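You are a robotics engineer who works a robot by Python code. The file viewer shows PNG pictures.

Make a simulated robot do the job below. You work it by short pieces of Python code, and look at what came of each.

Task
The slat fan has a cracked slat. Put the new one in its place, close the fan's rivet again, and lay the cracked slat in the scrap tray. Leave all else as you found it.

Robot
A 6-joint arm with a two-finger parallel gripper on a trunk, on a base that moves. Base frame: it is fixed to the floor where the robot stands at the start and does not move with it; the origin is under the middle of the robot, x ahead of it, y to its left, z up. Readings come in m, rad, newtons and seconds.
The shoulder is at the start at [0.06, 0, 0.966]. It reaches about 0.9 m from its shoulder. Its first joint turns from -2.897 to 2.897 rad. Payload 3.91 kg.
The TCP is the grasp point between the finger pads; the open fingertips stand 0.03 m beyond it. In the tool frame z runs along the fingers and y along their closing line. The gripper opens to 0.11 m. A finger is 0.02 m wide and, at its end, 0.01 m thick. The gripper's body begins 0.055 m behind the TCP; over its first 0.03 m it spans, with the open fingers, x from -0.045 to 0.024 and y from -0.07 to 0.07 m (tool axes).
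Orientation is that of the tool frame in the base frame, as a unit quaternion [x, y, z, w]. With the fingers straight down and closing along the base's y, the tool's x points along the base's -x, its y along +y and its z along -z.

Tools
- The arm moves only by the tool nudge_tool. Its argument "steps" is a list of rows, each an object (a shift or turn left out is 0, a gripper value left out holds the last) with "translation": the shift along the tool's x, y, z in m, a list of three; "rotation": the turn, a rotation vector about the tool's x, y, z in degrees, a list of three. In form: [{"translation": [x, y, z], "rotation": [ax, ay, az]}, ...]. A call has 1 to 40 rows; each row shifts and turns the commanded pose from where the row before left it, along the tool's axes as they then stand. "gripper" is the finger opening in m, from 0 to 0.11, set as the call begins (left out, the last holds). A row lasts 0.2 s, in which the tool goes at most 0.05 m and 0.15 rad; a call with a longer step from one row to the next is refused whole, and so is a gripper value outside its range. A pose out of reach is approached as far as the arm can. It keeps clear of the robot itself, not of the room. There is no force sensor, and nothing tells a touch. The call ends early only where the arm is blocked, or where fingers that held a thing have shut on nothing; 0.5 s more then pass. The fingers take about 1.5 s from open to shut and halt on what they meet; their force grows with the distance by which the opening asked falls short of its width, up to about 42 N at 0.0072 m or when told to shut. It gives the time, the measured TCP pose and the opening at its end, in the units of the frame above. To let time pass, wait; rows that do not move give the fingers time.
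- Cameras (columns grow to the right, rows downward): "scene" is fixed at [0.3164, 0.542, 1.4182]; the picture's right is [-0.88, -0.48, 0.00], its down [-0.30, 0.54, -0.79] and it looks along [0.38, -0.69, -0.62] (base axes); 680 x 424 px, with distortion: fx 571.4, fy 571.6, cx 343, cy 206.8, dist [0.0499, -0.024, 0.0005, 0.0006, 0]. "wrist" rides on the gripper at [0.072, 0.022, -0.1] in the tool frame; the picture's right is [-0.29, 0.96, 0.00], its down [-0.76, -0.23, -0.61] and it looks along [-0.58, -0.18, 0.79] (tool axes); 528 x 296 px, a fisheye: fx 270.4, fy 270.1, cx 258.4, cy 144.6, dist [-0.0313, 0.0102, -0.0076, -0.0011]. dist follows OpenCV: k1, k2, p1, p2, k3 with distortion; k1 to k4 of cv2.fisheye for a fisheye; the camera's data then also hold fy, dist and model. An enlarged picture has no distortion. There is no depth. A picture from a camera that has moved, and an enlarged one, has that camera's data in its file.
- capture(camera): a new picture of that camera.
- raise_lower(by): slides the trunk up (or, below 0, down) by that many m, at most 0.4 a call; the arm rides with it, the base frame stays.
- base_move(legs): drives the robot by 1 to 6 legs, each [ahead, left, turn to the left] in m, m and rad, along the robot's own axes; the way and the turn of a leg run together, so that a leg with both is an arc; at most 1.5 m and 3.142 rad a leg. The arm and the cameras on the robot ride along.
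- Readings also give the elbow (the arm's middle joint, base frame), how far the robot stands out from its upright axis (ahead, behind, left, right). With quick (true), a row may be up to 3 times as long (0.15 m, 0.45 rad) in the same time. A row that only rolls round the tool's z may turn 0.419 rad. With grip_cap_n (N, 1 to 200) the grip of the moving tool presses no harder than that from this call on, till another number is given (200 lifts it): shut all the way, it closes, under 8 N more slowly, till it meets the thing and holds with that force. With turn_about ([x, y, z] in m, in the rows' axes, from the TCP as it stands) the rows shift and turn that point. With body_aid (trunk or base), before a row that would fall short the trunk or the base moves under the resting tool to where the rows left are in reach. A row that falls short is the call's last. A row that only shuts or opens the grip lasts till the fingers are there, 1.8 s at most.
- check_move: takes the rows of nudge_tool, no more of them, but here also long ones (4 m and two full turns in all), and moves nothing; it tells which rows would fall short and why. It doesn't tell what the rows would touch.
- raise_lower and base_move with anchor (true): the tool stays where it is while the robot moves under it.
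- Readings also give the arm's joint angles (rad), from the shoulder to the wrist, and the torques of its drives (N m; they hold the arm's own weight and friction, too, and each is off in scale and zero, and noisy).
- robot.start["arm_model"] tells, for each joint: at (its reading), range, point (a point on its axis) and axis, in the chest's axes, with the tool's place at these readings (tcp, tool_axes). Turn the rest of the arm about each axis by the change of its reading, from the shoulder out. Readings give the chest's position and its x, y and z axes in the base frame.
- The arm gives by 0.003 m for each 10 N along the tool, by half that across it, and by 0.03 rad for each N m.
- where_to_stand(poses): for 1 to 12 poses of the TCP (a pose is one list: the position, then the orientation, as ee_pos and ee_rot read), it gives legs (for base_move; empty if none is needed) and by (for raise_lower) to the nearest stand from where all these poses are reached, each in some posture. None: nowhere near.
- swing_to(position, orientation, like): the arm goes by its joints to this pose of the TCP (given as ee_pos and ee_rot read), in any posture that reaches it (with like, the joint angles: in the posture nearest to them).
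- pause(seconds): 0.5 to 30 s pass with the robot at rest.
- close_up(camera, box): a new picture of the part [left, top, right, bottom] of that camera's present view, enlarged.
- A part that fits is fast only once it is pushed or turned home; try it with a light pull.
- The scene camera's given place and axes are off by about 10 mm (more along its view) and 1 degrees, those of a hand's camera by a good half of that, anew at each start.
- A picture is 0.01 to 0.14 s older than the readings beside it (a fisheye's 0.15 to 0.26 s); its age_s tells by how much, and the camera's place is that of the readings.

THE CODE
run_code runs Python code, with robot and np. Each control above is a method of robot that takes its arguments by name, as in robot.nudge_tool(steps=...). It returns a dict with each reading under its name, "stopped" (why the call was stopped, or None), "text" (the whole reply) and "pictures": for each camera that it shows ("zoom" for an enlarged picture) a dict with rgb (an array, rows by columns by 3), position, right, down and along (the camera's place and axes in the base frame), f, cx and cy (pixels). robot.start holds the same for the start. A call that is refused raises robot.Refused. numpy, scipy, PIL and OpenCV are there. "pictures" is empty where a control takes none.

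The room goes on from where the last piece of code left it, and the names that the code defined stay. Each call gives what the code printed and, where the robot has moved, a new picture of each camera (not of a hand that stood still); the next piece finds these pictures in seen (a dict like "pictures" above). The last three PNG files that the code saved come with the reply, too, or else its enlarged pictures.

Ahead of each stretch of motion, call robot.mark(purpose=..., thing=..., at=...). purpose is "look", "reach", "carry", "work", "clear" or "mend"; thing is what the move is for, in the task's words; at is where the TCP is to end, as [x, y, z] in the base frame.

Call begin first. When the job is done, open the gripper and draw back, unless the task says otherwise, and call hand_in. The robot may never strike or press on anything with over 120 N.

Request:
begin()

```text
The code runs in /workdir/runs/start0.
time_s: 0.0
ee_pos: [0.3366, -0.2111, 1.0122]
ee_rot: [0.0, 1.0, 0.0, 0.0]
grip_width: 0.11
joint angles: [0.653, 0.166, 0.0, 1.658, 0.0, 1.318, -0.653]
joint torques: [0.05, -8.92, -0.12, -5.59, -0.05, 0.02, 0.02]
elbow: [0.0818, -0.0213, 1.3314]
trunk travel left (down, up): [-0.406, 0.184]
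robot x, y, heading: [-0.0021, -0.001, -0.006]
stands out: [0.391, 0.296, 0.296, 0.296]
chest position: [-0.0011, 0.0004, 0.9653]
chest axes: [[1.0, 0.0, -0.0002], [0.0, 1.0, -0.0001], [0.0002, 0.0001, 1.0]]
at 0 s; pictures: scene, wrist
```

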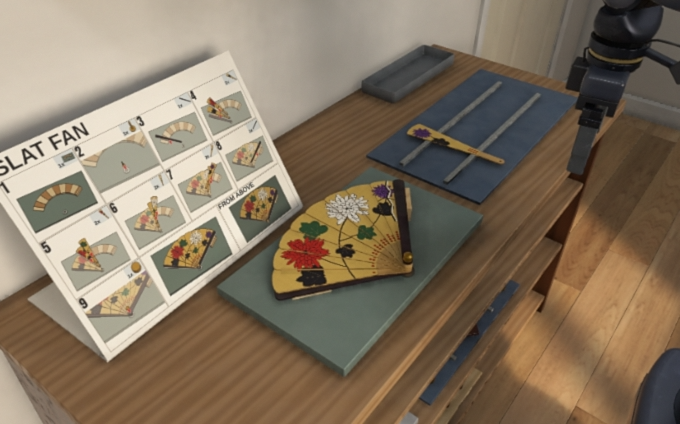

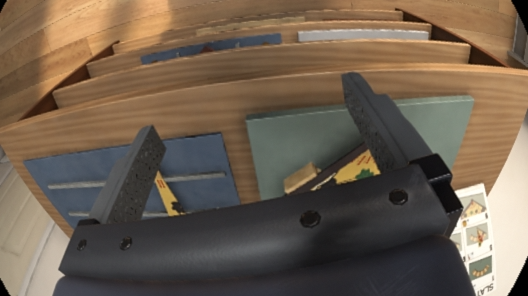

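```python
from PIL import Image
import json
print({k:v for k,v in robot.start.items() if k not in('pictures','text')})
def cu(cam,box,name):
    r=robot.close_up(camera=cam,box=box)
    p=r['pictures']['zoom']
    Image.fromarray(p['rgb']).save(name+'.png')
    print(name,p['rgb'].shape,{k:v for k,v in p.items() if k!='rgb'})
    return p
z1=cu('scene',[0,40,310,370],'sheet')
z2=cu('scene',[255,165,435,310],'fan')
z3=cu('scene',[350,35,590,210],'new')
for c in robot.start['pictures']:
    print(c,{k:v for k,v in robot.start['pictures'][c].items() if k!='rgb'})
```

```text
{'stopped': None, 'time_s': 0.0, 'ee_pos': [0.3366, -0.2111, 1.0122], 'ee_rot': [0.0, 1.0, 0.0, 0.0], 'grip_width': 0.11, 'joint angles': [0.653, 0.166, 0.0, 1.658, 0.0, 1.318, -0.653], 'joint torques': [0.05, -8.92, -0.12, -5.59, -0.05, 0.02, 0.02], 'elbow': [0.0818, -0.0213, 1.3314], 'trunk travel left (down, up)': [-0.406, 0.184], 'robot x, y, heading': [-0.0021, -0.001, -0.006], 'stands out': [0.391, 0.296, 0.296, 0.296], 'chest position': [-0.0011, 0.0004, 0.9653], 'chest axes': [[1.0, 0.0, -0.0002], [0.0, 1.0, -0.0001], [0.0002, 0.0001, 1.0]], 'arm_model': {'at': [0.65206, 0.16581, 0.0, 1.65789, 0.0, 1.31772, -0.65206], 'range': [[-2.86234, 2.86234], [-1.46608, 2.05949], [0.0, 0.0], [0.03491, 2.6529], [-2.86234, 2.86234], [-2.00713, 2.00713], [-3.00197, 3.00197]], 'point': [[0.0598, -0.0001, -0.1655], [0.0598, -0.0001, 0.0002], [0.0741, -0.011, 0.1079], [0.084, -0.0186, 0.3641], [0.1608, -0.0772, 0.3082], [0.3366, -0.2115, 0.251], [0.3366, -0.2115, 0.181]], 'axis': [[0.0002, 0.0001, -1.0], [0.6068, 0.7948, 0.0002], [0.0, 0.0, 0.0], [0.6068, 0.7948, 0.0002], [0.7696, -0.5875, -0.2502], [0.6068, 0.7948, 0.0001], [0.0002, 0.0, -1.0]], 'slides': [False, False, False, False, False, False, False], 'tcp':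 [0.3366, -0.2115, 0.046], 'tool_axes': [[-1.0, 0.0, -0.0002], [0.0, 1.0, 0.0], [0.0002, 0.0, -1.0]]}}
sheet (423, 680, 3) {'position': array([0.3164, 0.542 , 1.4182]), 'right': array([-0.8769, -0.4806,  0.    ]), 'down': array([-0.2966,  0.5412, -0.7869]), 'along': array([ 0.3782, -0.69  , -0.6171]), 'f': 736.4, 'cx': 447.6, 'cy': 214.0, 'age_s': 0.055}
fan (423, 680, 3) {'position': array([0.3164, 0.542 , 1.4182]), 'right': array([-0.8769, -0.4806,  0.    ]), 'down': array([-0.2966,  0.5412, -0.7869]), 'along': array([ 0.3782, -0.69  , -0.6171]), 'f': 1671.1, 'cx': 334.1, 'cy': 122.1, 'age_s': 0.055}
new (423, 680, 3) {'position': array([0.3164, 0.542 , 1.4182]), 'right': array([-0.8769, -0.4806,  0.    ]), 'down': array([-0.2966,  0.5412, -0.7869]), 'along': array([ 0.3782, -0.69  , -0.6171]), 'f': 1388.3, 'cx': 34.1, 'cy': 415.5, 'age_s': 0.055}
scene {'position': array([0.3164, 0.542 , 1.4182]), 'right': array([-0.8769, -0.4806,  0.    ]), 'down': array([-0.2966,  0.5412, -0.7869]), 'along': array([ 0.3782, -0.69  , -0.6171]), 'f': 571.4, 'cx': 343.0, 'cy': 206.8, 'fy': 571.6, 'dist': array([ 0.0499, -0.024 ,  0.0005,  0.0006,  0.    ]), 'model': 'radial', 'age_s': 0.055}
wrist {'position': array([ 0.2656, -0.1892,  1.1094]), 'right': array([ 2.892e-01,  9.573e-01, -4.000e-04]), 'down': array([ 0.7602, -0.2295,  0.6079]), 'along': array([ 0.5817, -0.1761, -0.794 ]), 'f': 270.4, 'cx': 258.4, 'cy': 144.6, 'fy': 270.1, 'dist': array([-0.0313,  0.0102, -0.0076, -0.0011]), 'model': 'fisheye', 'age_s': 0.231}
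at 0 s; pictures: sheet.png, fan.png, new.png
```

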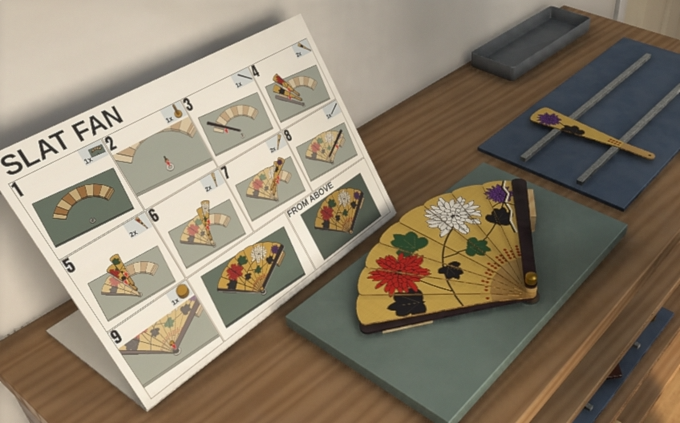

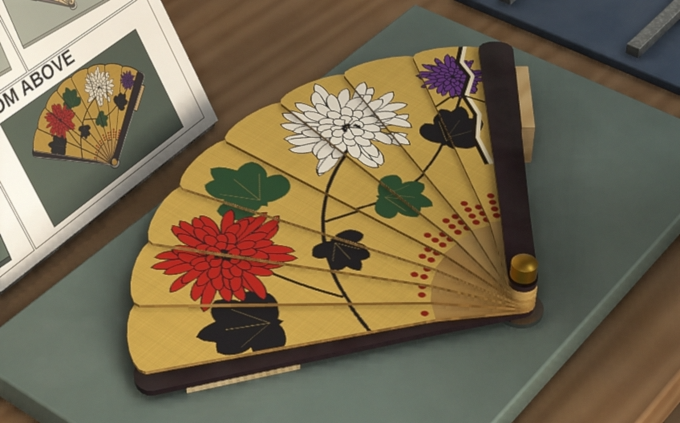

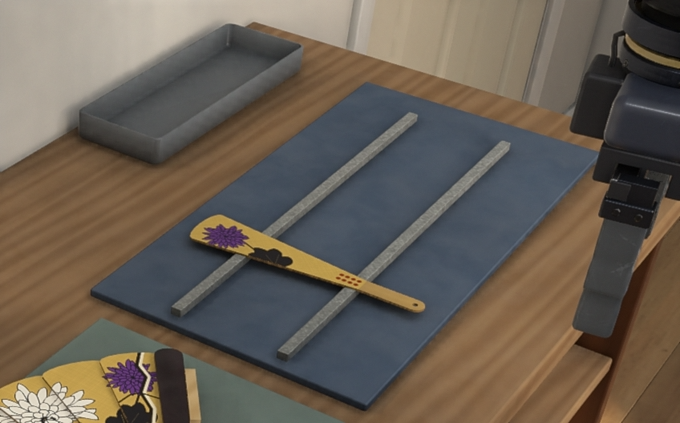

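```python
z=cu('scene',[0,125,160,240],'s1')
z=cu('scene',[130,60,270,170],'s2')
z=cu('scene',[60,250,180,350],'s3')
```

```text
s1 (423, 680, 3) {'position': array([0.3164, 0.542 , 1.4182]), 'right': array([-0.8769, -0.4806,  0.    ]), 'down': array([-0.2966,  0.5412, -0.7869]), 'along': array([ 0.3782, -0.69  , -0.6171]), 'f': 2115.3, 'cx': 1285.9, 'cy': 301.1, 'age_s': 0.055}
s2 (423, 680, 3) {'position': array([0.3164, 0.542 , 1.4182]), 'right': array([-0.8769, -0.4806,  0.    ]), 'down': array([-0.2966,  0.5412, -0.7869]), 'along': array([ 0.3782, -0.69  , -0.6171]), 'f': 2207.0, 'cx': 889.4, 'cy': 564.8, 'age_s': 0.055}
s3 (423, 680, 3) {'position': array([0.3164, 0.542 , 1.4182]), 'right': array([-0.8769, -0.4806,  0.    ]), 'down': array([-0.2966,  0.5412, -0.7869]), 'along': array([ 0.3782, -0.69  , -0.6171]), 'f': 2432.4, 'cx': 1281.0, 'cy': -181.8, 'age_s': 0.055}
at 0 s; pictures: s1.png, s2.png, s3.png
```

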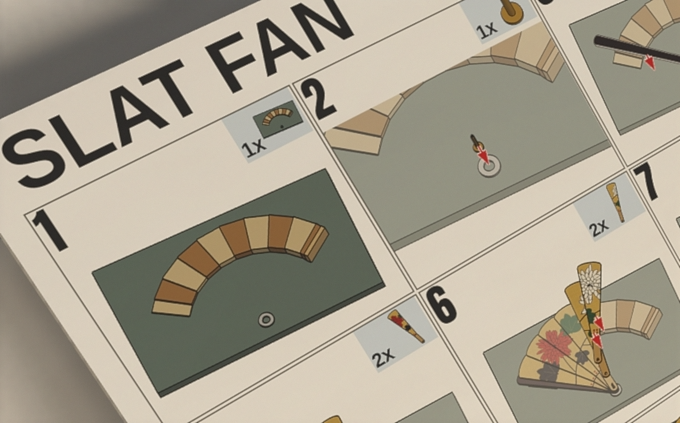

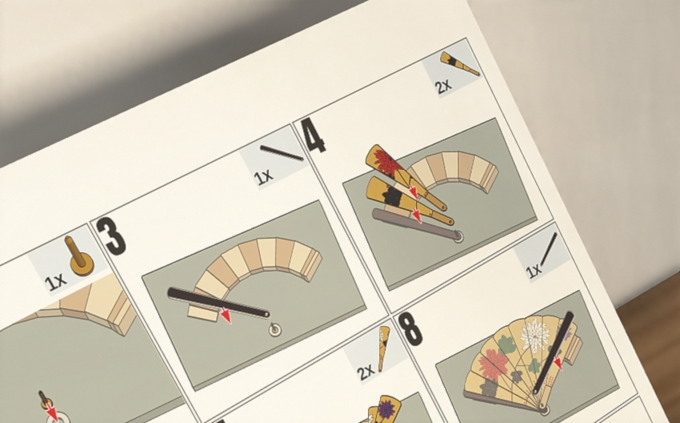

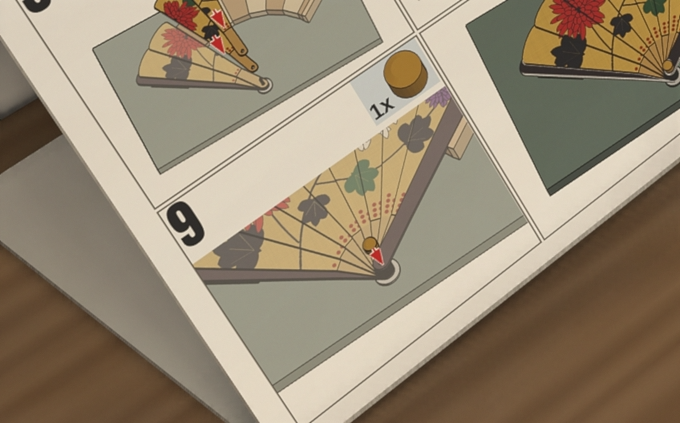

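```python
z=cu('scene',[150,115,300,245],'s4')
z=cu('scene',[370,225,450,290],'s5')
z=cu('scene',[355,170,440,235],'s6')
```

```text
s4 (423, 680, 3) {'position': array([0.3164, 0.542 , 1.4182]), 'right': array([-0.8769, -0.4806,  0.    ]), 'down': array([-0.2966,  0.5412, -0.7869]), 'along': array([ 0.3782, -0.69  , -0.6171]), 'f': 1863.0, 'cx': 723.0, 'cy': 298.8, 'age_s': 0.055}
s5 (423, 680, 3) {'position': array([0.3164, 0.542 , 1.4182]), 'right': array([-0.8769, -0.4806,  0.    ]), 'down': array([-0.2966,  0.5412, -0.7869]), 'along': array([ 0.3782, -0.69  , -0.6171]), 'f': 3723.7, 'cx': -95.8, 'cy': -118.1, 'age_s': 0.055}
s6 (423, 680, 3) {'position': array([0.3164, 0.542 , 1.4182]), 'right': array([-0.8769, -0.4806,  0.    ]), 'down': array([-0.2966,  0.5412, -0.7869]), 'along': array([ 0.3782, -0.69  , -0.6171]), 'f': 3723.7, 'cx': -14.6, 'cy': 239.7, 'age_s': 0.055}
at 0 s; pictures: s4.png, s5.png, s6.png
```

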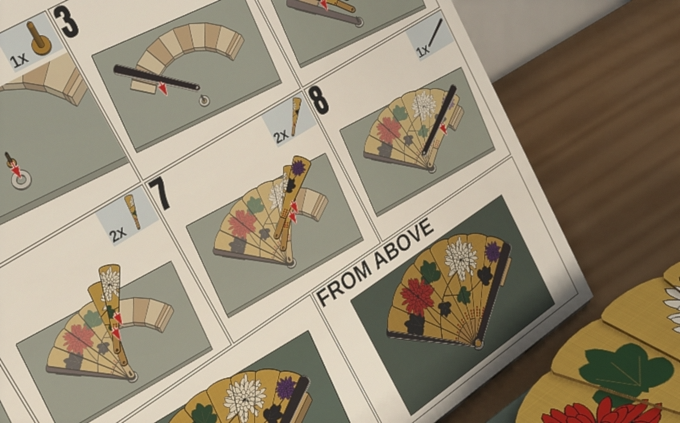

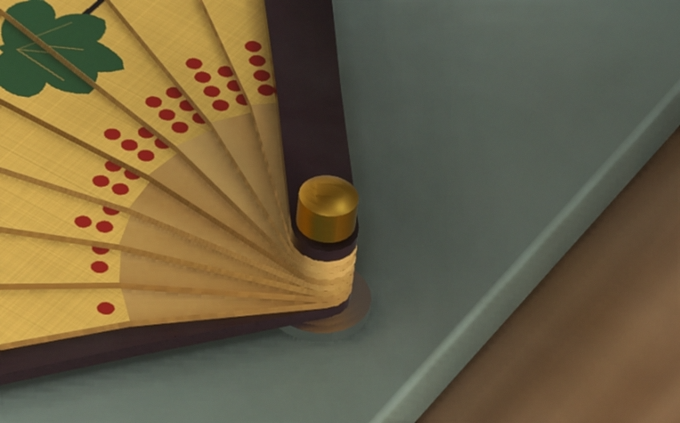

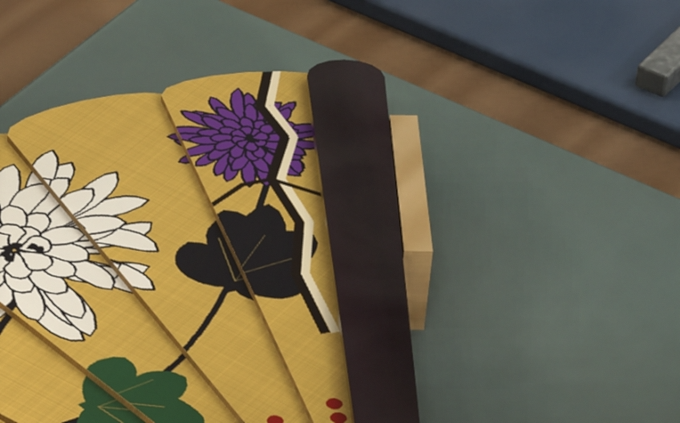

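```python
import cv2, pickle
from scipy.spatial.transform import Rotation as Rot
from scipy.optimize import least_squares
np.set_printoptions(precision=4,suppress=True,linewidth=150)
PICS={}
def cu(cam,box,name,save=True):
    r=robot.close_up(camera=cam,box=box)
    p=dict(r['pictures']['zoom']); p['cam']=cam
    p['ee_pos']=r.get('ee_pos'); p['ee_rot']=r.get('ee_rot')
    if save: Image.fromarray(p['rgb']).save(name+'.png')
    PICS[name]=p
    return p
def camR(p): return np.array([p['right'],p['down'],p['along']]).T
def ray(p,uv):
    K=np.array([[p['f'],0,p['cx']],[0,p.get('fy',p['f']),p['cy']],[0,0,1.]])
    pt=np.array(uv,float).reshape(1,1,2)
    if p.get('model')=='fisheye': n=cv2.fisheye.undistortPoints(pt,K,np.array(p['dist'])).ravel()
    elif 'dist' in p: n=cv2.undistortPoints(pt,K,np.array(p['dist'])).ravel()
    else: n=np.array([(uv[0]-p['cx'])/p['f'],(uv[1]-p['cy'])/p['f']])
    d=camR(p)@np.array([n[0],n[1],1.]); return np.array(p['position']),d/np.linalg.norm(d)
def onz(p,uv,z):
    o,d=ray(p,uv); return o+d*(z-o[2])/d[2]
def tri(*obs):
    A=np.zeros((3,3));b=np.zeros(3);rs=[ray(p,uv) for p,uv in obs]
    for o,d in rs:
        M=np.eye(3)-np.outer(d,d);A+=M;b+=M@o
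    x=np.linalg.solve(A,b)
    return x,[round(float(np.linalg.norm(np.cross(x-o,d))),4) for o,d in rs]
r=robot.capture(camera='wrist'); print({k:v for k,v in r.items() if k not in('pictures',)})
a=cu('wrist',[230,80,400,210],'w0a')
b=cu('wrist',[10,110,260,240],'w0b')
c=cu('wrist',[330,60,500,200],'w0c')
print({k:v for k,v in a.items() if k!='rgb'})
```

```text
{'stopped': None, 'text': 'taken', 'taken': ''}
{'position': array([ 0.2656, -0.1892,  1.1094]), 'right': array([ 0.2892,  0.9573, -0.0004]), 'down': array([ 0.7602, -0.2295,  0.6079]), 'along': array([ 0.5817, -0.1761, -0.794 ]), 'f': 748.0, 'cx': 80.4, 'cy': 262.5, 'age_s': 0.231, 'cam': 'wrist', 'ee_pos': None, 'ee_rot': None}
at 0 s; pictures: w0a.png, w0b.png, w0c.png
```

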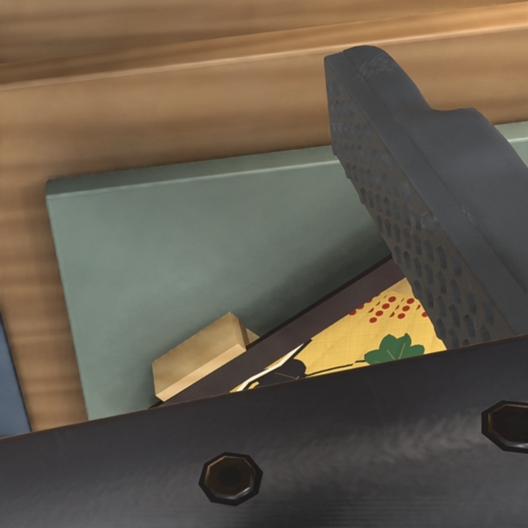

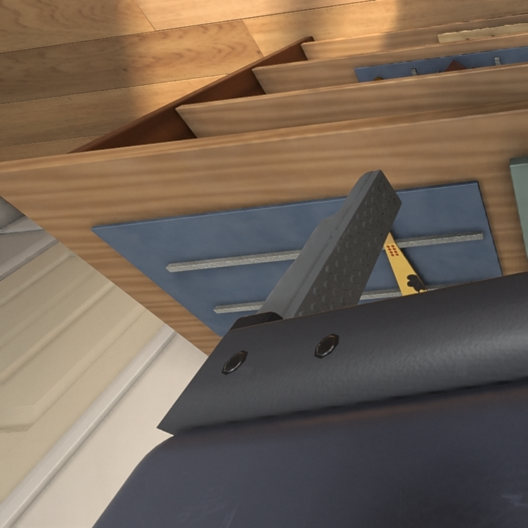

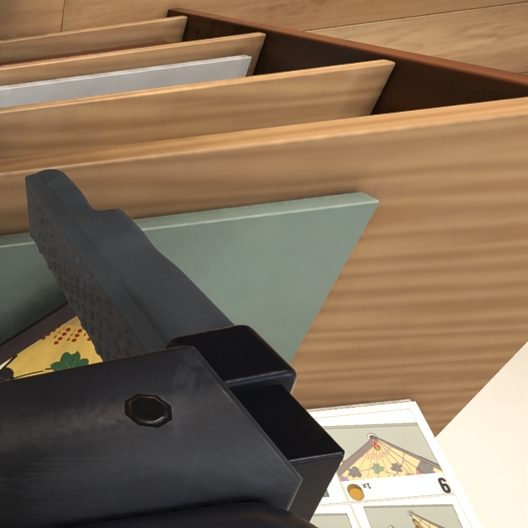

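```python
a=cu('scene',[410,140,530,240],'c1')
b=cu('scene',[290,310,410,390],'c2')
c=cu('scene',[470,55,630,185],'c3')
```

```text
at 0 s; pictures: c1.png, c2.png, c3.png
```

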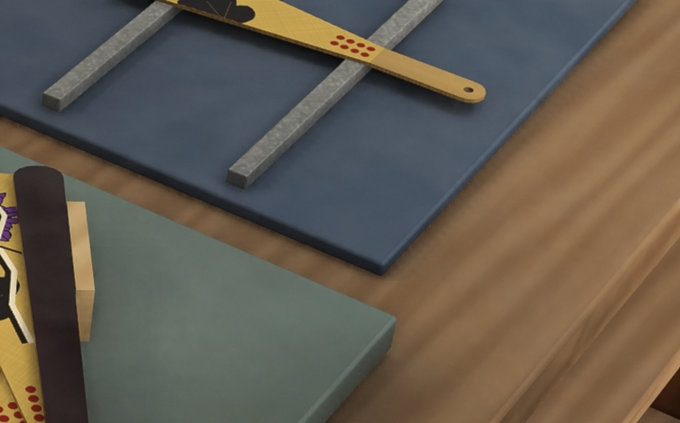

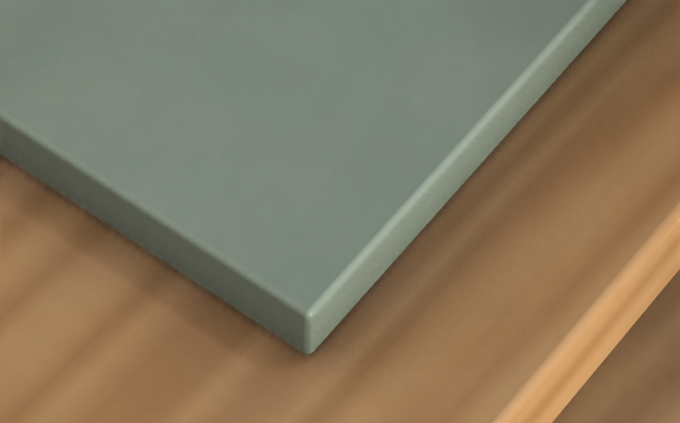

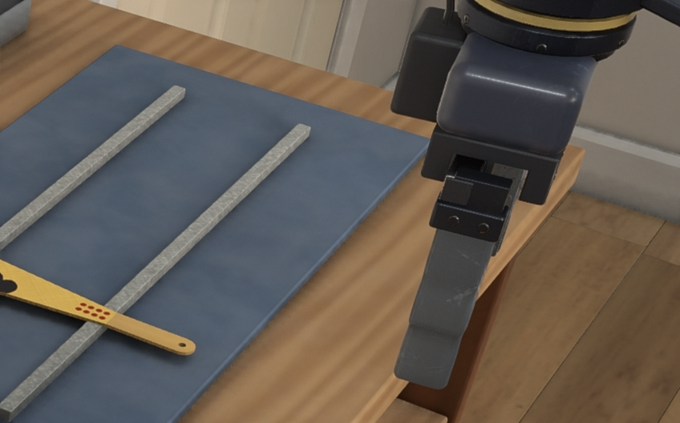

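```python
P=PICS
print('board corner -y',tri((P['c1'],(395,317)),(P['w0a'],(47,196))))
print('board corner +y',tri((P['c2'],(310,314)),(P['w0c'],(378,202))))
print('board corner +y bottom',tri((P['c2'],(310,355)),(P['w0c'],(362,192))))
print('mat corner',tri((P['c1'],(384,266)),(P['w0b'],(478,184))))
print('rail end',tri((P['c1'],(236,173)),(P['w0b'],(482,237))))
print('rail end far',tri((P['c3'],(304,126)),(P['w0b'],(167,269))))
print('rail2 end far',tri((P['c3'],(178,87)),(P['w0b'],(215,311))))
print('block corner top',tri((P['c1'],(95,290)),(P['w0a'],(237,335))))
print('finger', onz(P['c3'],(420,385),0.9822))
```

```text
board corner -y (array([ 0.473 , -0.2709,  0.7736]), [0.008, 0.008])
board corner +y (array([0.5328, 0.1346, 0.7769]), [0.0066, 0.0066])
board corner +y bottom (array([0.5322, 0.1352, 0.7609]), [0.0069, 0.0069])
mat corner (array([ 0.4931, -0.32  ,  0.7609]), [0.0067, 0.0067])
rail end (array([ 0.5738, -0.346 ,  0.7668]), [0.0066, 0.0066])
rail end far (array([ 0.5226, -0.8886,  0.7256]), [0.0032, 0.0032])
rail2 end far (array([ 0.6255, -0.8808,  0.7392]), [0.0028, 0.0028])
block corner top (array([ 0.5782, -0.1911,  0.801 ]), [0.0093, 0.0093])
finger [ 0.3495 -0.156   0.9822]
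at 0 s; pictures: none, as the robot has not moved
```

```python
import time
t=time.time()
s5=cu('scene',[370,225,450,290],'s5',False); s6=cu('scene',[355,170,440,235],'s6',False); nw=cu('scene',[350,35,590,210],'new',False)
print(time.time()-t)
print('ring',onz(s5,(325,300),0.775))
for z in (0.81,0.82,0.825): print('cap top',z,onz(s5,(327,196),z))
print('guard tip',onz(s6,(346,62),0.808))
print('new hole',onz(nw,(415,305),0.775),'tip',onz(nw,(203,226),0.775))
for uv in [(80,107),(158,138),(302,45),(228,24)]: print('tray',onz(nw,uv,0.785))
for uv in [(177,307),(412,115),(284,351),(505,143)]: print('rail',onz(nw,uv,0.772))
S=robot.start['pictures']['scene']
for uv in [(108,361),(302,208)]: print('sheet',onz(S,uv,0.76))
a=cu('wrist',[110,110,198,198],'f0l'); b=cu('wrist',[325,60,413,148],'f0r'); c=cu('scene',[545,90,625,180],'f0s')
```

```text
1.9432177543640137
ring [ 0.5405 -0.0812  0.775 ]
cap top 0.81 [ 0.5421 -0.0799  0.81  ]
cap top 0.82 [ 0.5384 -0.0697  0.82  ]
cap top 0.825 [ 0.5365 -0.0646  0.825 ]
guard tip [ 0.6401 -0.2607  0.808 ]
new hole [ 0.5034 -0.4614  0.775 ] tip [ 0.7101 -0.4957  0.775 ]
tray [ 0.9108 -0.6409  0.785 ]
tray [ 0.8111 -0.6162  0.785 ]
tray [ 0.7646 -0.9001  0.785 ]
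tray [ 0.8602 -0.9156  0.785 ]
rail [ 0.6783 -0.3672  0.772 ]
rail [ 0.611  -0.8146  0.772 ]
rail [ 0.577  -0.3503  0.772 ]
rail [ 0.5105 -0.7978  0.772 ]
sheet [0.8385 0.2636 0.76  ]
sheet [ 0.785  -0.1541  0.76  ]
at 0 s; pictures: f0l.png, f0r.png, f0s.png
```

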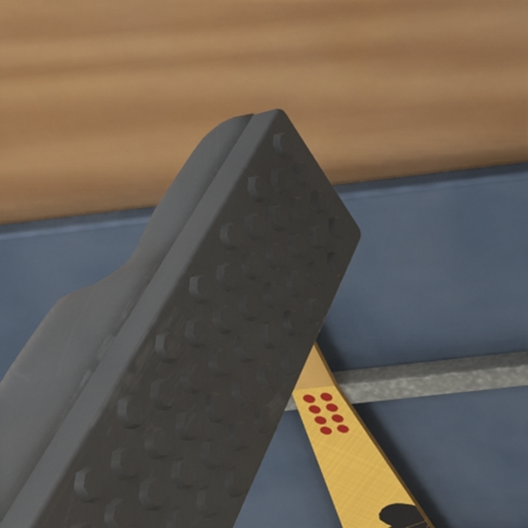

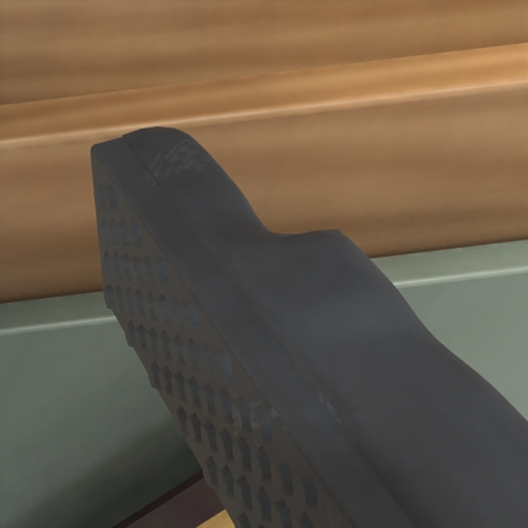

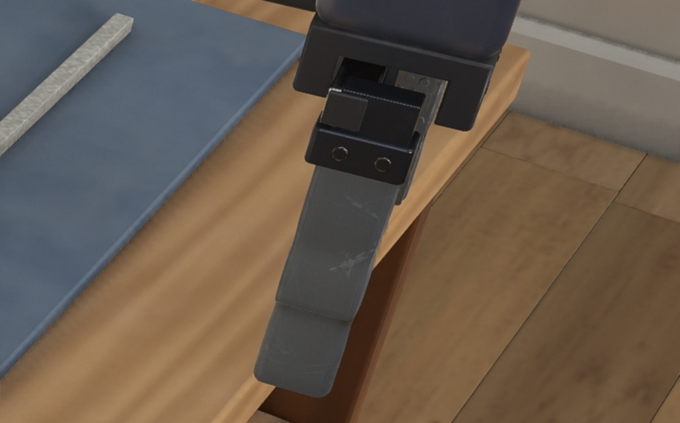

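```python
W0=robot.start['pictures']['wrist']
print('edge scene',onz(P['c2'],(680,203),0.76),onz(P['c2'],(495,423),0.76),onz(P['c3'],(584,149),0.76))
print('edge wrist',onz(P['w0a'],(0,90),0.76),onz(P['w0a'],(528,25),0.76),onz(P['w0b'],(0,172),0.76),onz(P['w0b'],(528,113),0.76),onz(P['w0c'],(528,117),0.76))
print('floor',onz(S,(650,122),0),onz(S,(540,312),0),onz(S,(679,300),0),onz(S,(679,200),0))
print('foot wrist',onz(P['w0b'],(310,38),0),onz(P['w0c'],(168,10),0))
def Rdown(h,lean=None):
    # h: heading (deg) of tool -x, i.e. from rivet end to slat tip
    R=Rot.from_euler('z',h,degrees=True)*Rot.from_quat([0,1,0,0])
    if lean is not None: R=Rot.from_rotvec(lean,degrees=True)*R
    return R
def pose(p,R): return list(map(float,p))+list(map(float,R.as_quat()))
ax=np.array([np.cos(np.radians(-98)),np.sin(np.radians(-98)),0])
for l in (0,10,20,30):
    Rt=Rdown(-98,ax*l)
    r=robot.where_to_stand(poses=[pose([0.54,-0.08,0.83],Rdown(-61)),pose([0.55,-0.47,0.80],Rdown(-9)),pose([0.835,-0.70,0.80],Rt)])
    print(l,Rt.apply([0,0,1]),r['text'])
a=cu('scene',[480,100,680,424],'floor'); b=cu('wrist',[0,0,260,150],'floorw')
```

```text
edge scene [0.4761 0.0422 0.76  ] [0.4897 0.1265 0.76  ] [ 0.322  -0.8872  0.76  ]
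edge wrist [ 0.406  -0.2738  0.76  ] [ 0.4473 -0.023   0.76  ] [ 0.3046 -0.8575  0.76  ] [ 0.4151 -0.2319  0.76  ] [0.4941 0.23   0.76  ]
floor [ 0.1946 -2.3522  0.    ] [ 0.3613 -0.8665  0.    ] [-0.021  -1.1396  0.    ] [ 0.0218 -1.7328  0.    ]
foot wrist [ 0.3262 -0.8765  0.    ] [0.5363 0.3475 0.    ]
0 [ 0.  0. -1.] legs: None
by: None
10 [ 0.172  -0.0242 -0.9848] legs: None
by: None
20 [ 0.3387 -0.0476 -0.9397] legs: None
by: None
30 [ 0.4951 -0.0696 -0.866 ] legs: [[0.075, -0.45, 0.0]]
by: 0.0
at 0 s; pictures: scene, wrist, floor.png, floorw.png
```

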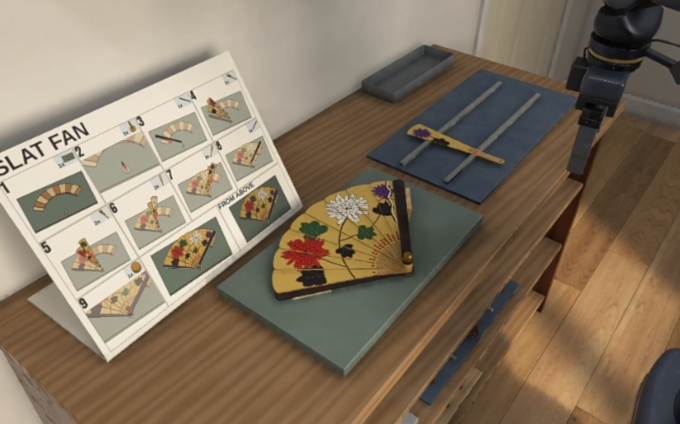

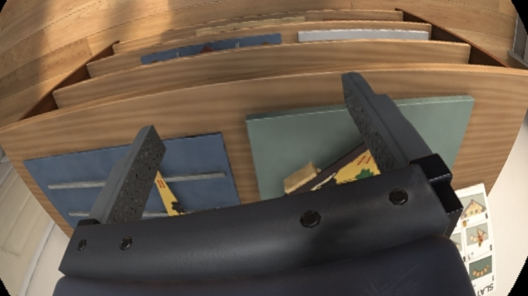

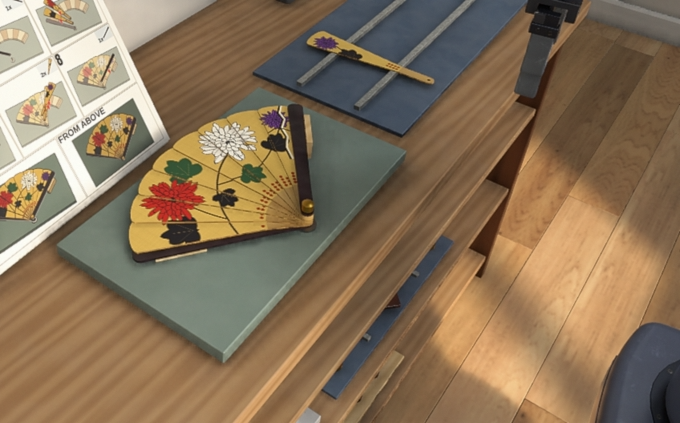

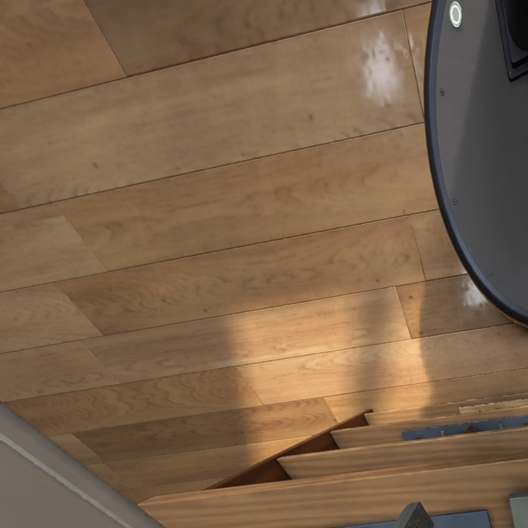

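```python
for z in (0.15,0.25,0.3):
    print(z,[(round(float(np.linalg.norm(q[:2])),3),int(np.degrees(np.arctan2(q[1],q[0])))) for q in [onz(P['floorw'],uv,z) for uv in [(432,0),(424,100),(434,200),(470,280),(527,325)]]])
a=cu('scene',[400,270,540,420],'shelf'); b=cu('wrist',[130,0,440,90],'shelfw'); c=cu('scene',[355,35,465,110],'tray')
```

```text
0.15 [(0.332, -142), (0.323, -122), (0.321, -98), (0.309, -69), (0.298, -33)]
0.25 [(0.289, -135), (0.293, -116), (0.305, -93), (0.306, -66), (0.301, -33)]
0.3 [(0.27, -131), (0.28, -112), (0.297, -90), (0.305, -64), (0.302, -33)]
at 0 s; pictures: shelf.png, shelfw.png, tray.png
```

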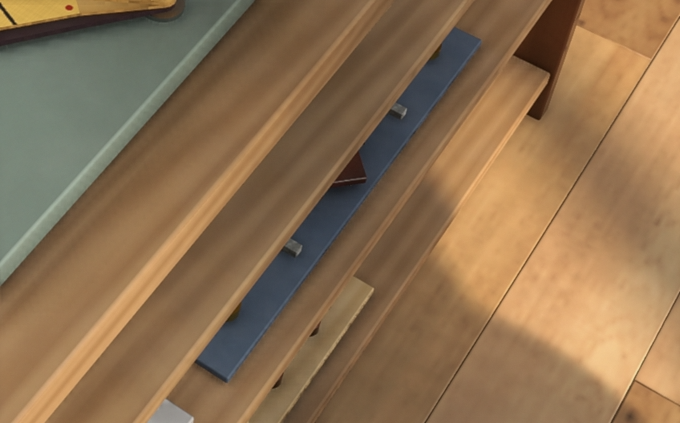

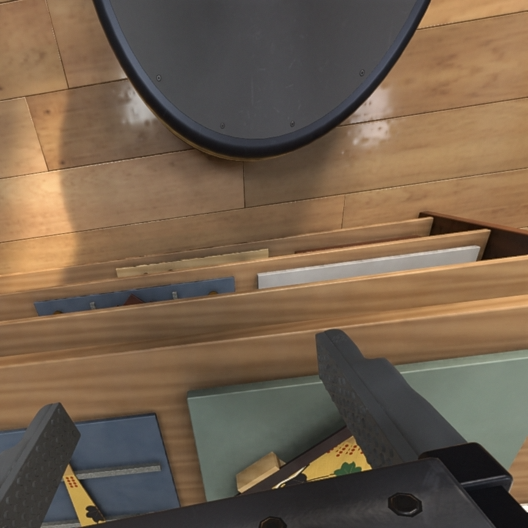

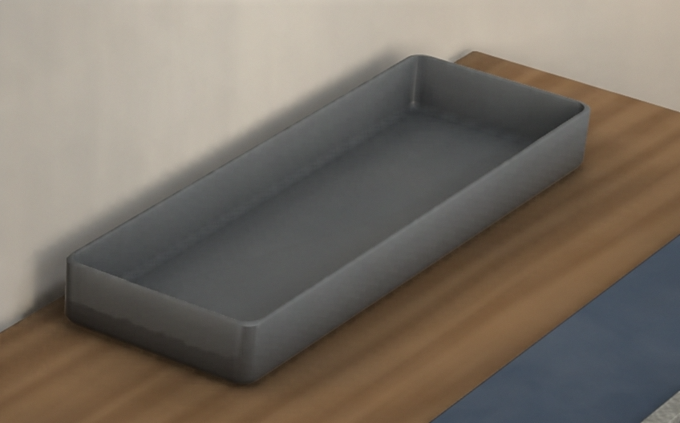

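```python
def mosaic(cam,boxes,f,xr,yr,name):
    Wd=int((xr[1]-xr[0])*f);H=int((yr[1]-yr[0])*f);cx=-xr[0]*f;cy=-yr[0]*f
    acc=np.zeros((H,Wd,3),np.float32);ws=np.zeros((H,Wd),np.float32)
    for b in boxes:
        p=dict(robot.close_up(camera=cam,box=[int(v) for v in b])['pictures']['zoom'])
        s=f/p['f'];M=np.array([[s,0,cx-s*p['cx']],[0,s,cy-s*p['cy']]])
        h,w=p['rgb'].shape[:2]
        wy=np.minimum(np.arange(h),np.arange(h)[::-1]);wx=np.minimum(np.arange(w),np.arange(w)[::-1])
        wt=np.maximum(np.minimum.outer(wy,wx)-2,0).astype(np.float32)**2
        im=cv2.warpAffine(p['rgb'].astype(np.float32),M,(Wd,H),flags=cv2.INTER_CUBIC);wt=cv2.warpAffine(wt,M,(Wd,H))
        acc+=im*wt[...,None];ws+=wt
    out=dict(p);out.update(rgb=np.clip(acc/np.maximum(ws,1e-6)[...,None],0,255).astype(np.uint8),f=f,cx=cx,cy=cy,cam=cam,st=dict(ST))
    PICS[name]=out;return out
ST={k:v for k,v in robot.start.items() if k!='pictures'}
def wmos(name):
    boxes=[[x,y,x+128,y+128] for x in (0,100,200,300,400) for y in (0,100)]
    return mosaic('wrist',boxes,1000.,(-1.2,1.2),(-0.75,0.35),name)
def smos(name,box=(200,30,600,390)):
    boxes=[[x,y,x+112,y+70] for x in range(box[0],box[2]-12,100) for y in range(box[1],box[3]-10,60)]
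    return mosaic('scene',boxes,3400.,((box[0]-343)/571.4,(box[2]-343)/571.4),((box[1]-206.8)/571.6,(box[3]-206.8)/571.6),name)
def show(p,name,box=None,s=1.):
    im=p['rgb'] if isinstance(p,dict) else p
    if box is not None: im=im[box[1]:box[3],box[0]:box[2]]
    if s!=1: im=cv2.resize(im,None,fx=s,fy=s,interpolation=cv2.INTER_CUBIC if s>1 else cv2.INTER_AREA)
    Image.fromarray(im).save(name+'.png')
t=time.time()
m=wmos('W0');s=smos('S0');print(time.time()-t,s['rgb'].shape)
show(m,'a',s=0.5);show(s,'b',s=0.5)
```

```text
31.236292362213135 (2141, 2380, 3)
at 0 s; pictures: a.png, b.png
```

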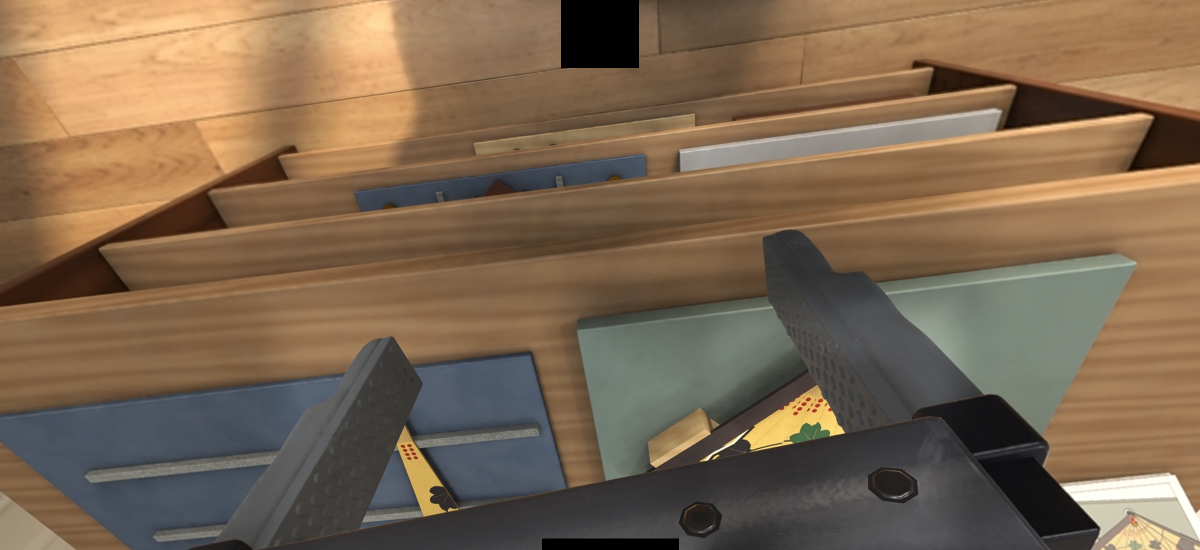

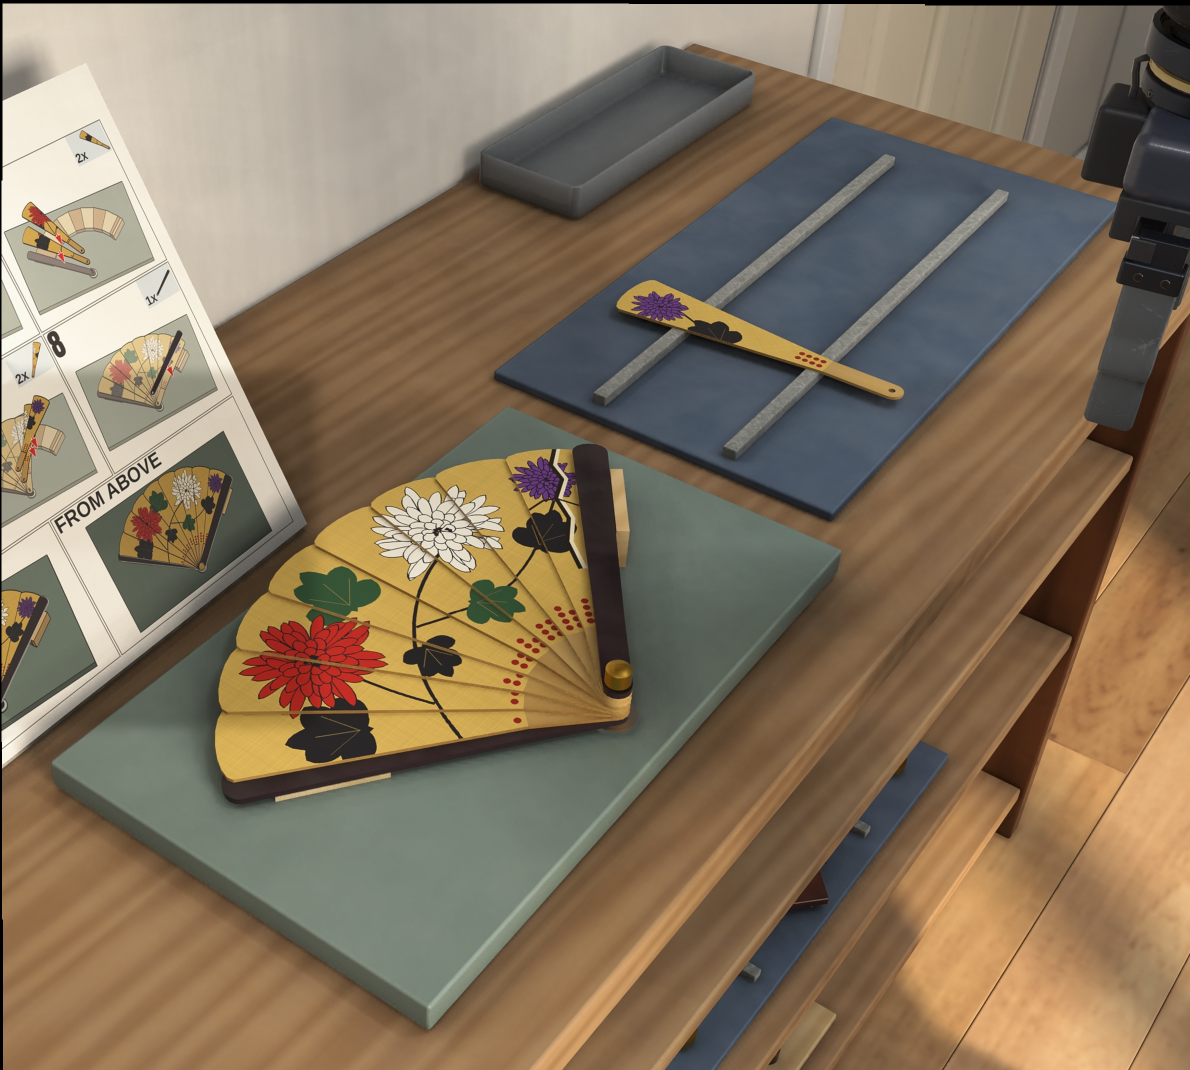

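```python
LOG=[]
def upd(r):
    global ST
    ST={k:v for k,v in r.items() if k!='pictures'};LOG.append(ST)
    print('t',ST.get('time_s'),'pos',ST.get('ee_pos'),'rot',ST.get('ee_rot'),'grip',ST.get('grip_width'),'stopped',ST.get('stopped'))
    print(' q',ST.get('joint angles'),'tau',ST.get('joint torques'),'chest',ST.get('chest position'))
robot.mark(purpose='reach',thing="the fan's rivet cap",at=[0.535,-0.08,0.84])
r=robot.base_move(legs=[[0.045,-0.44,0]],anchor=True)
upd(r);print(r['text'])
```

```text
t 9.2 pos [0.339, -0.2099, 1.0104] rot [0.0, 1.0, -0.001, 0.0] grip 0.11 stopped None
 q [-0.778, 0.106, 0.0, 1.723, 0.0, 1.312, 0.778] tau [-0.1, -7.57, -0.31, -5.61, -0.01, -0.03, -0.01] chest [0.0459, -0.438, 0.9661]
time_s: 9.2
ee_pos: [0.339, -0.2099, 1.0104]
ee_rot: [0.0, 1.0, -0.001, 0.0]
grip_width: 0.11
joint angles: [-0.778, 0.106, 0.0, 1.723, 0.0, 1.312, 0.778]
joint torques: [-0.1, -7.57, -0.31, -5.61, -0.01, -0.03, -0.01]
elbow: [0.1105, -0.432, 1.3297]
trunk travel left (down, up): [-0.406, 0.184]
robot x, y, heading: [0.0471, -0.4356, 0.004]
stands out: [0.347, 0.296, 0.299, 0.296]
chest position: [0.0459, -0.438, 0.9661]
chest axes: [[1.0, 0.0001, -0.0001], [-0.0001, 1.0, -0.0008], [0.0001, 0.0008, 1.0]]
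at 9 s; pictures: scene, wrist
```

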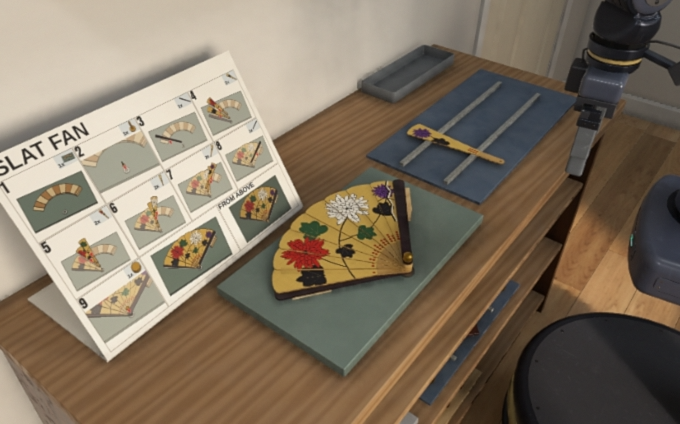

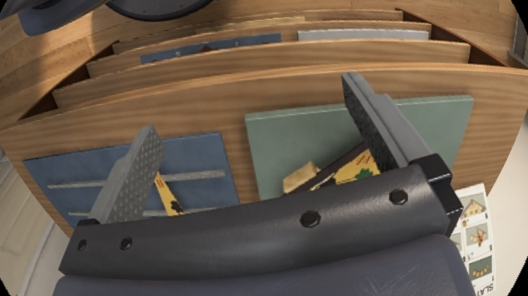

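```python
CMD=[np.array([0.338,-0.2105,1.011]),Rdown(0)]
def rows_to(wps,start=None,v=0.035,w=0.12,ease=True):
    p,R=start or CMD; rows=[]
    for wp in wps:
        p1,R1=np.array(wp[0],float),wp[1]; vv=wp[2] if len(wp)>2 else v
        rv=(R.inv()*R1).as_rotvec()
        n=max(1,int(np.ceil(max(np.linalg.norm(p1-p)/vv,np.linalg.norm(rv)/w)-1e-9)))
        pp,RR=p,R
        for i in range(1,n+1):
            q=p+(p1-p)*i/n;Q=R*Rot.from_rotvec(rv*i/n)
            rows.append({'translation':[float(x) for x in RR.inv().apply(q-pp)],'rotation':[float(x) for x in (RR.inv()*Q).as_rotvec(degrees=True)]})
            pp,RR=q,Q
        p,R=p1,R1
    return rows,[p,R]
def go(wps,g=None,hold=0,**kw):
    global CMD
    rows,end=rows_to(wps); rows+=[{'translation':[0,0,0]}]*hold
    a=dict(steps=rows,**kw)
    if g is not None:a['gripper']=g
    r=robot.nudge_tool(**a);CMD=end
    upd(r);ST['cmd']=(CMD[0].copy(),CMD[1])
    print(' err mm',(np.array(r['ee_pos'])-CMD[0])*1000,'deg',(Rot.from_quat(r['ee_rot'])*CMD[1].inv()).as_rotvec(degrees=True))
    if r['stopped']: print(r['text'])
    return r
for l in (15,20,25,30):
    rows,_=rows_to([([0.56,-0.12,0.9],Rdown(-61)),([0.83,-0.70,0.86],Rdown(-99,ax*l)),([0.83,-0.70,0.80],Rdown(-99,ax*l))],v=0.2,w=1)
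    print(l,robot.check_move(steps=rows)['text'])
r=go([([0.49,-0.15,0.975],Rdown(-30))])
m=wmos('W1');show(m,'a',s=0.5)
```

```text
15 would fall short: row 6, 7 (row 6: joint 3 at its end (1 is at the shoulder); short by 0.039 m and 0.035 rad; no clear posture reaches the last pose from here; it does with the base 0.1 m ahead and 0.0 to the left; it does with the tool turned by [-0.087, -0.524, 0.0] rad about the base axes; with body_aid the robot looks for a place from which the rows are in reach)
20 would fall short: row 6, 7 (row 6: joint 3 at its end (1 is at the shoulder); short by 0.011 m and 0.017 rad; no clear posture reaches the last pose from here; it does with the base 0.1 m ahead and 0.0 to the left; it does with the tool turned by [-0.087, -0.524, 0.0] rad about the base axes; with body_aid the robot looks for a place from which the rows are in reach)
25 every row is in reach
30 every row is in reach
t 11.2 pos [0.4892, -0.1477, 0.9742] rot [0.259, 0.966, -0.001, 0.0] grip 0.11 stopped None
 q [-0.646, 0.541, 0.0, 1.281, 0.0, 1.319, 1.171] tau [-0.07, -16.93, -0.2, -5.38, -0.02, -0.08, 0.01] chest [0.0463, -0.4376, 0.9661]
 err mm [-0.8  2.3 -0.8] deg [-0.1107  0.0297 -0.0178]
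at 11 s; pictures: scene, wrist, a.png
```

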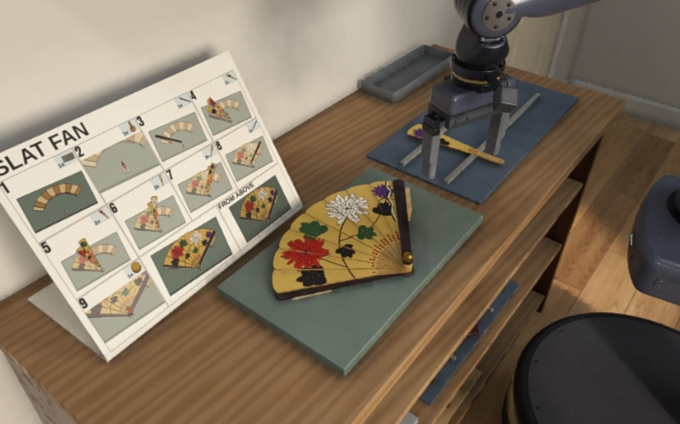

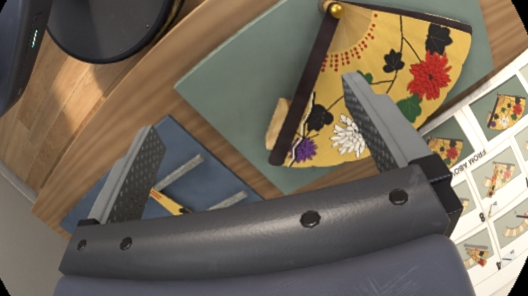

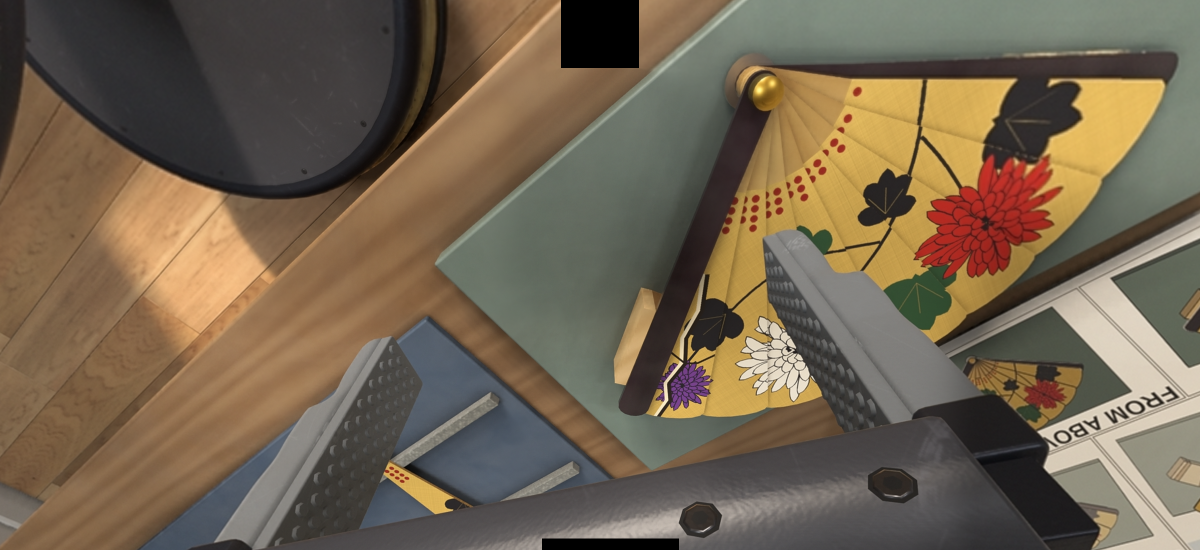

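```python
print({k:v for k,v in P['W1'].items() if k not in('rgb','st')})
print(tri((P['W1'],(1532,186)),(P['S0'],(1236,1341))))
print(tri((P['W1'],(884,538)),(P['W0'],(1156,664))))
print(tri((P['W1'],(990,798)),(P['W0'],(1076,862))))
a=cu('scene',[405,115,517,185],'SF1')
show(P['W1'],'a',[1350,80,1850,520],2);show(P['W0'],'b',[1400,700,1800,950],2.5)
```

```text
{'position': array([ 0.4392, -0.0928,  1.0737]), 'right': array([ 0.7309,  0.6825, -0.0028]), 'down': array([ 0.5428, -0.5789,  0.6084]), 'along': array([ 0.4136, -0.4462, -0.7936]), 'f': 1000.0, 'cx': 1200.0, 'cy': 750.0, 'age_s': 0.233, 'cam': 'wrist'}
(array([ 0.5282, -0.068 ,  0.8183]), [0.01, 0.01])
(array([ 0.4612, -0.2658,  0.7795]), [0.0009, 0.0009])
(array([ 0.5511, -0.3335,  0.7787]), [0.002, 0.002])
at 11 s; pictures: SF1.png, a.png, b.png
```

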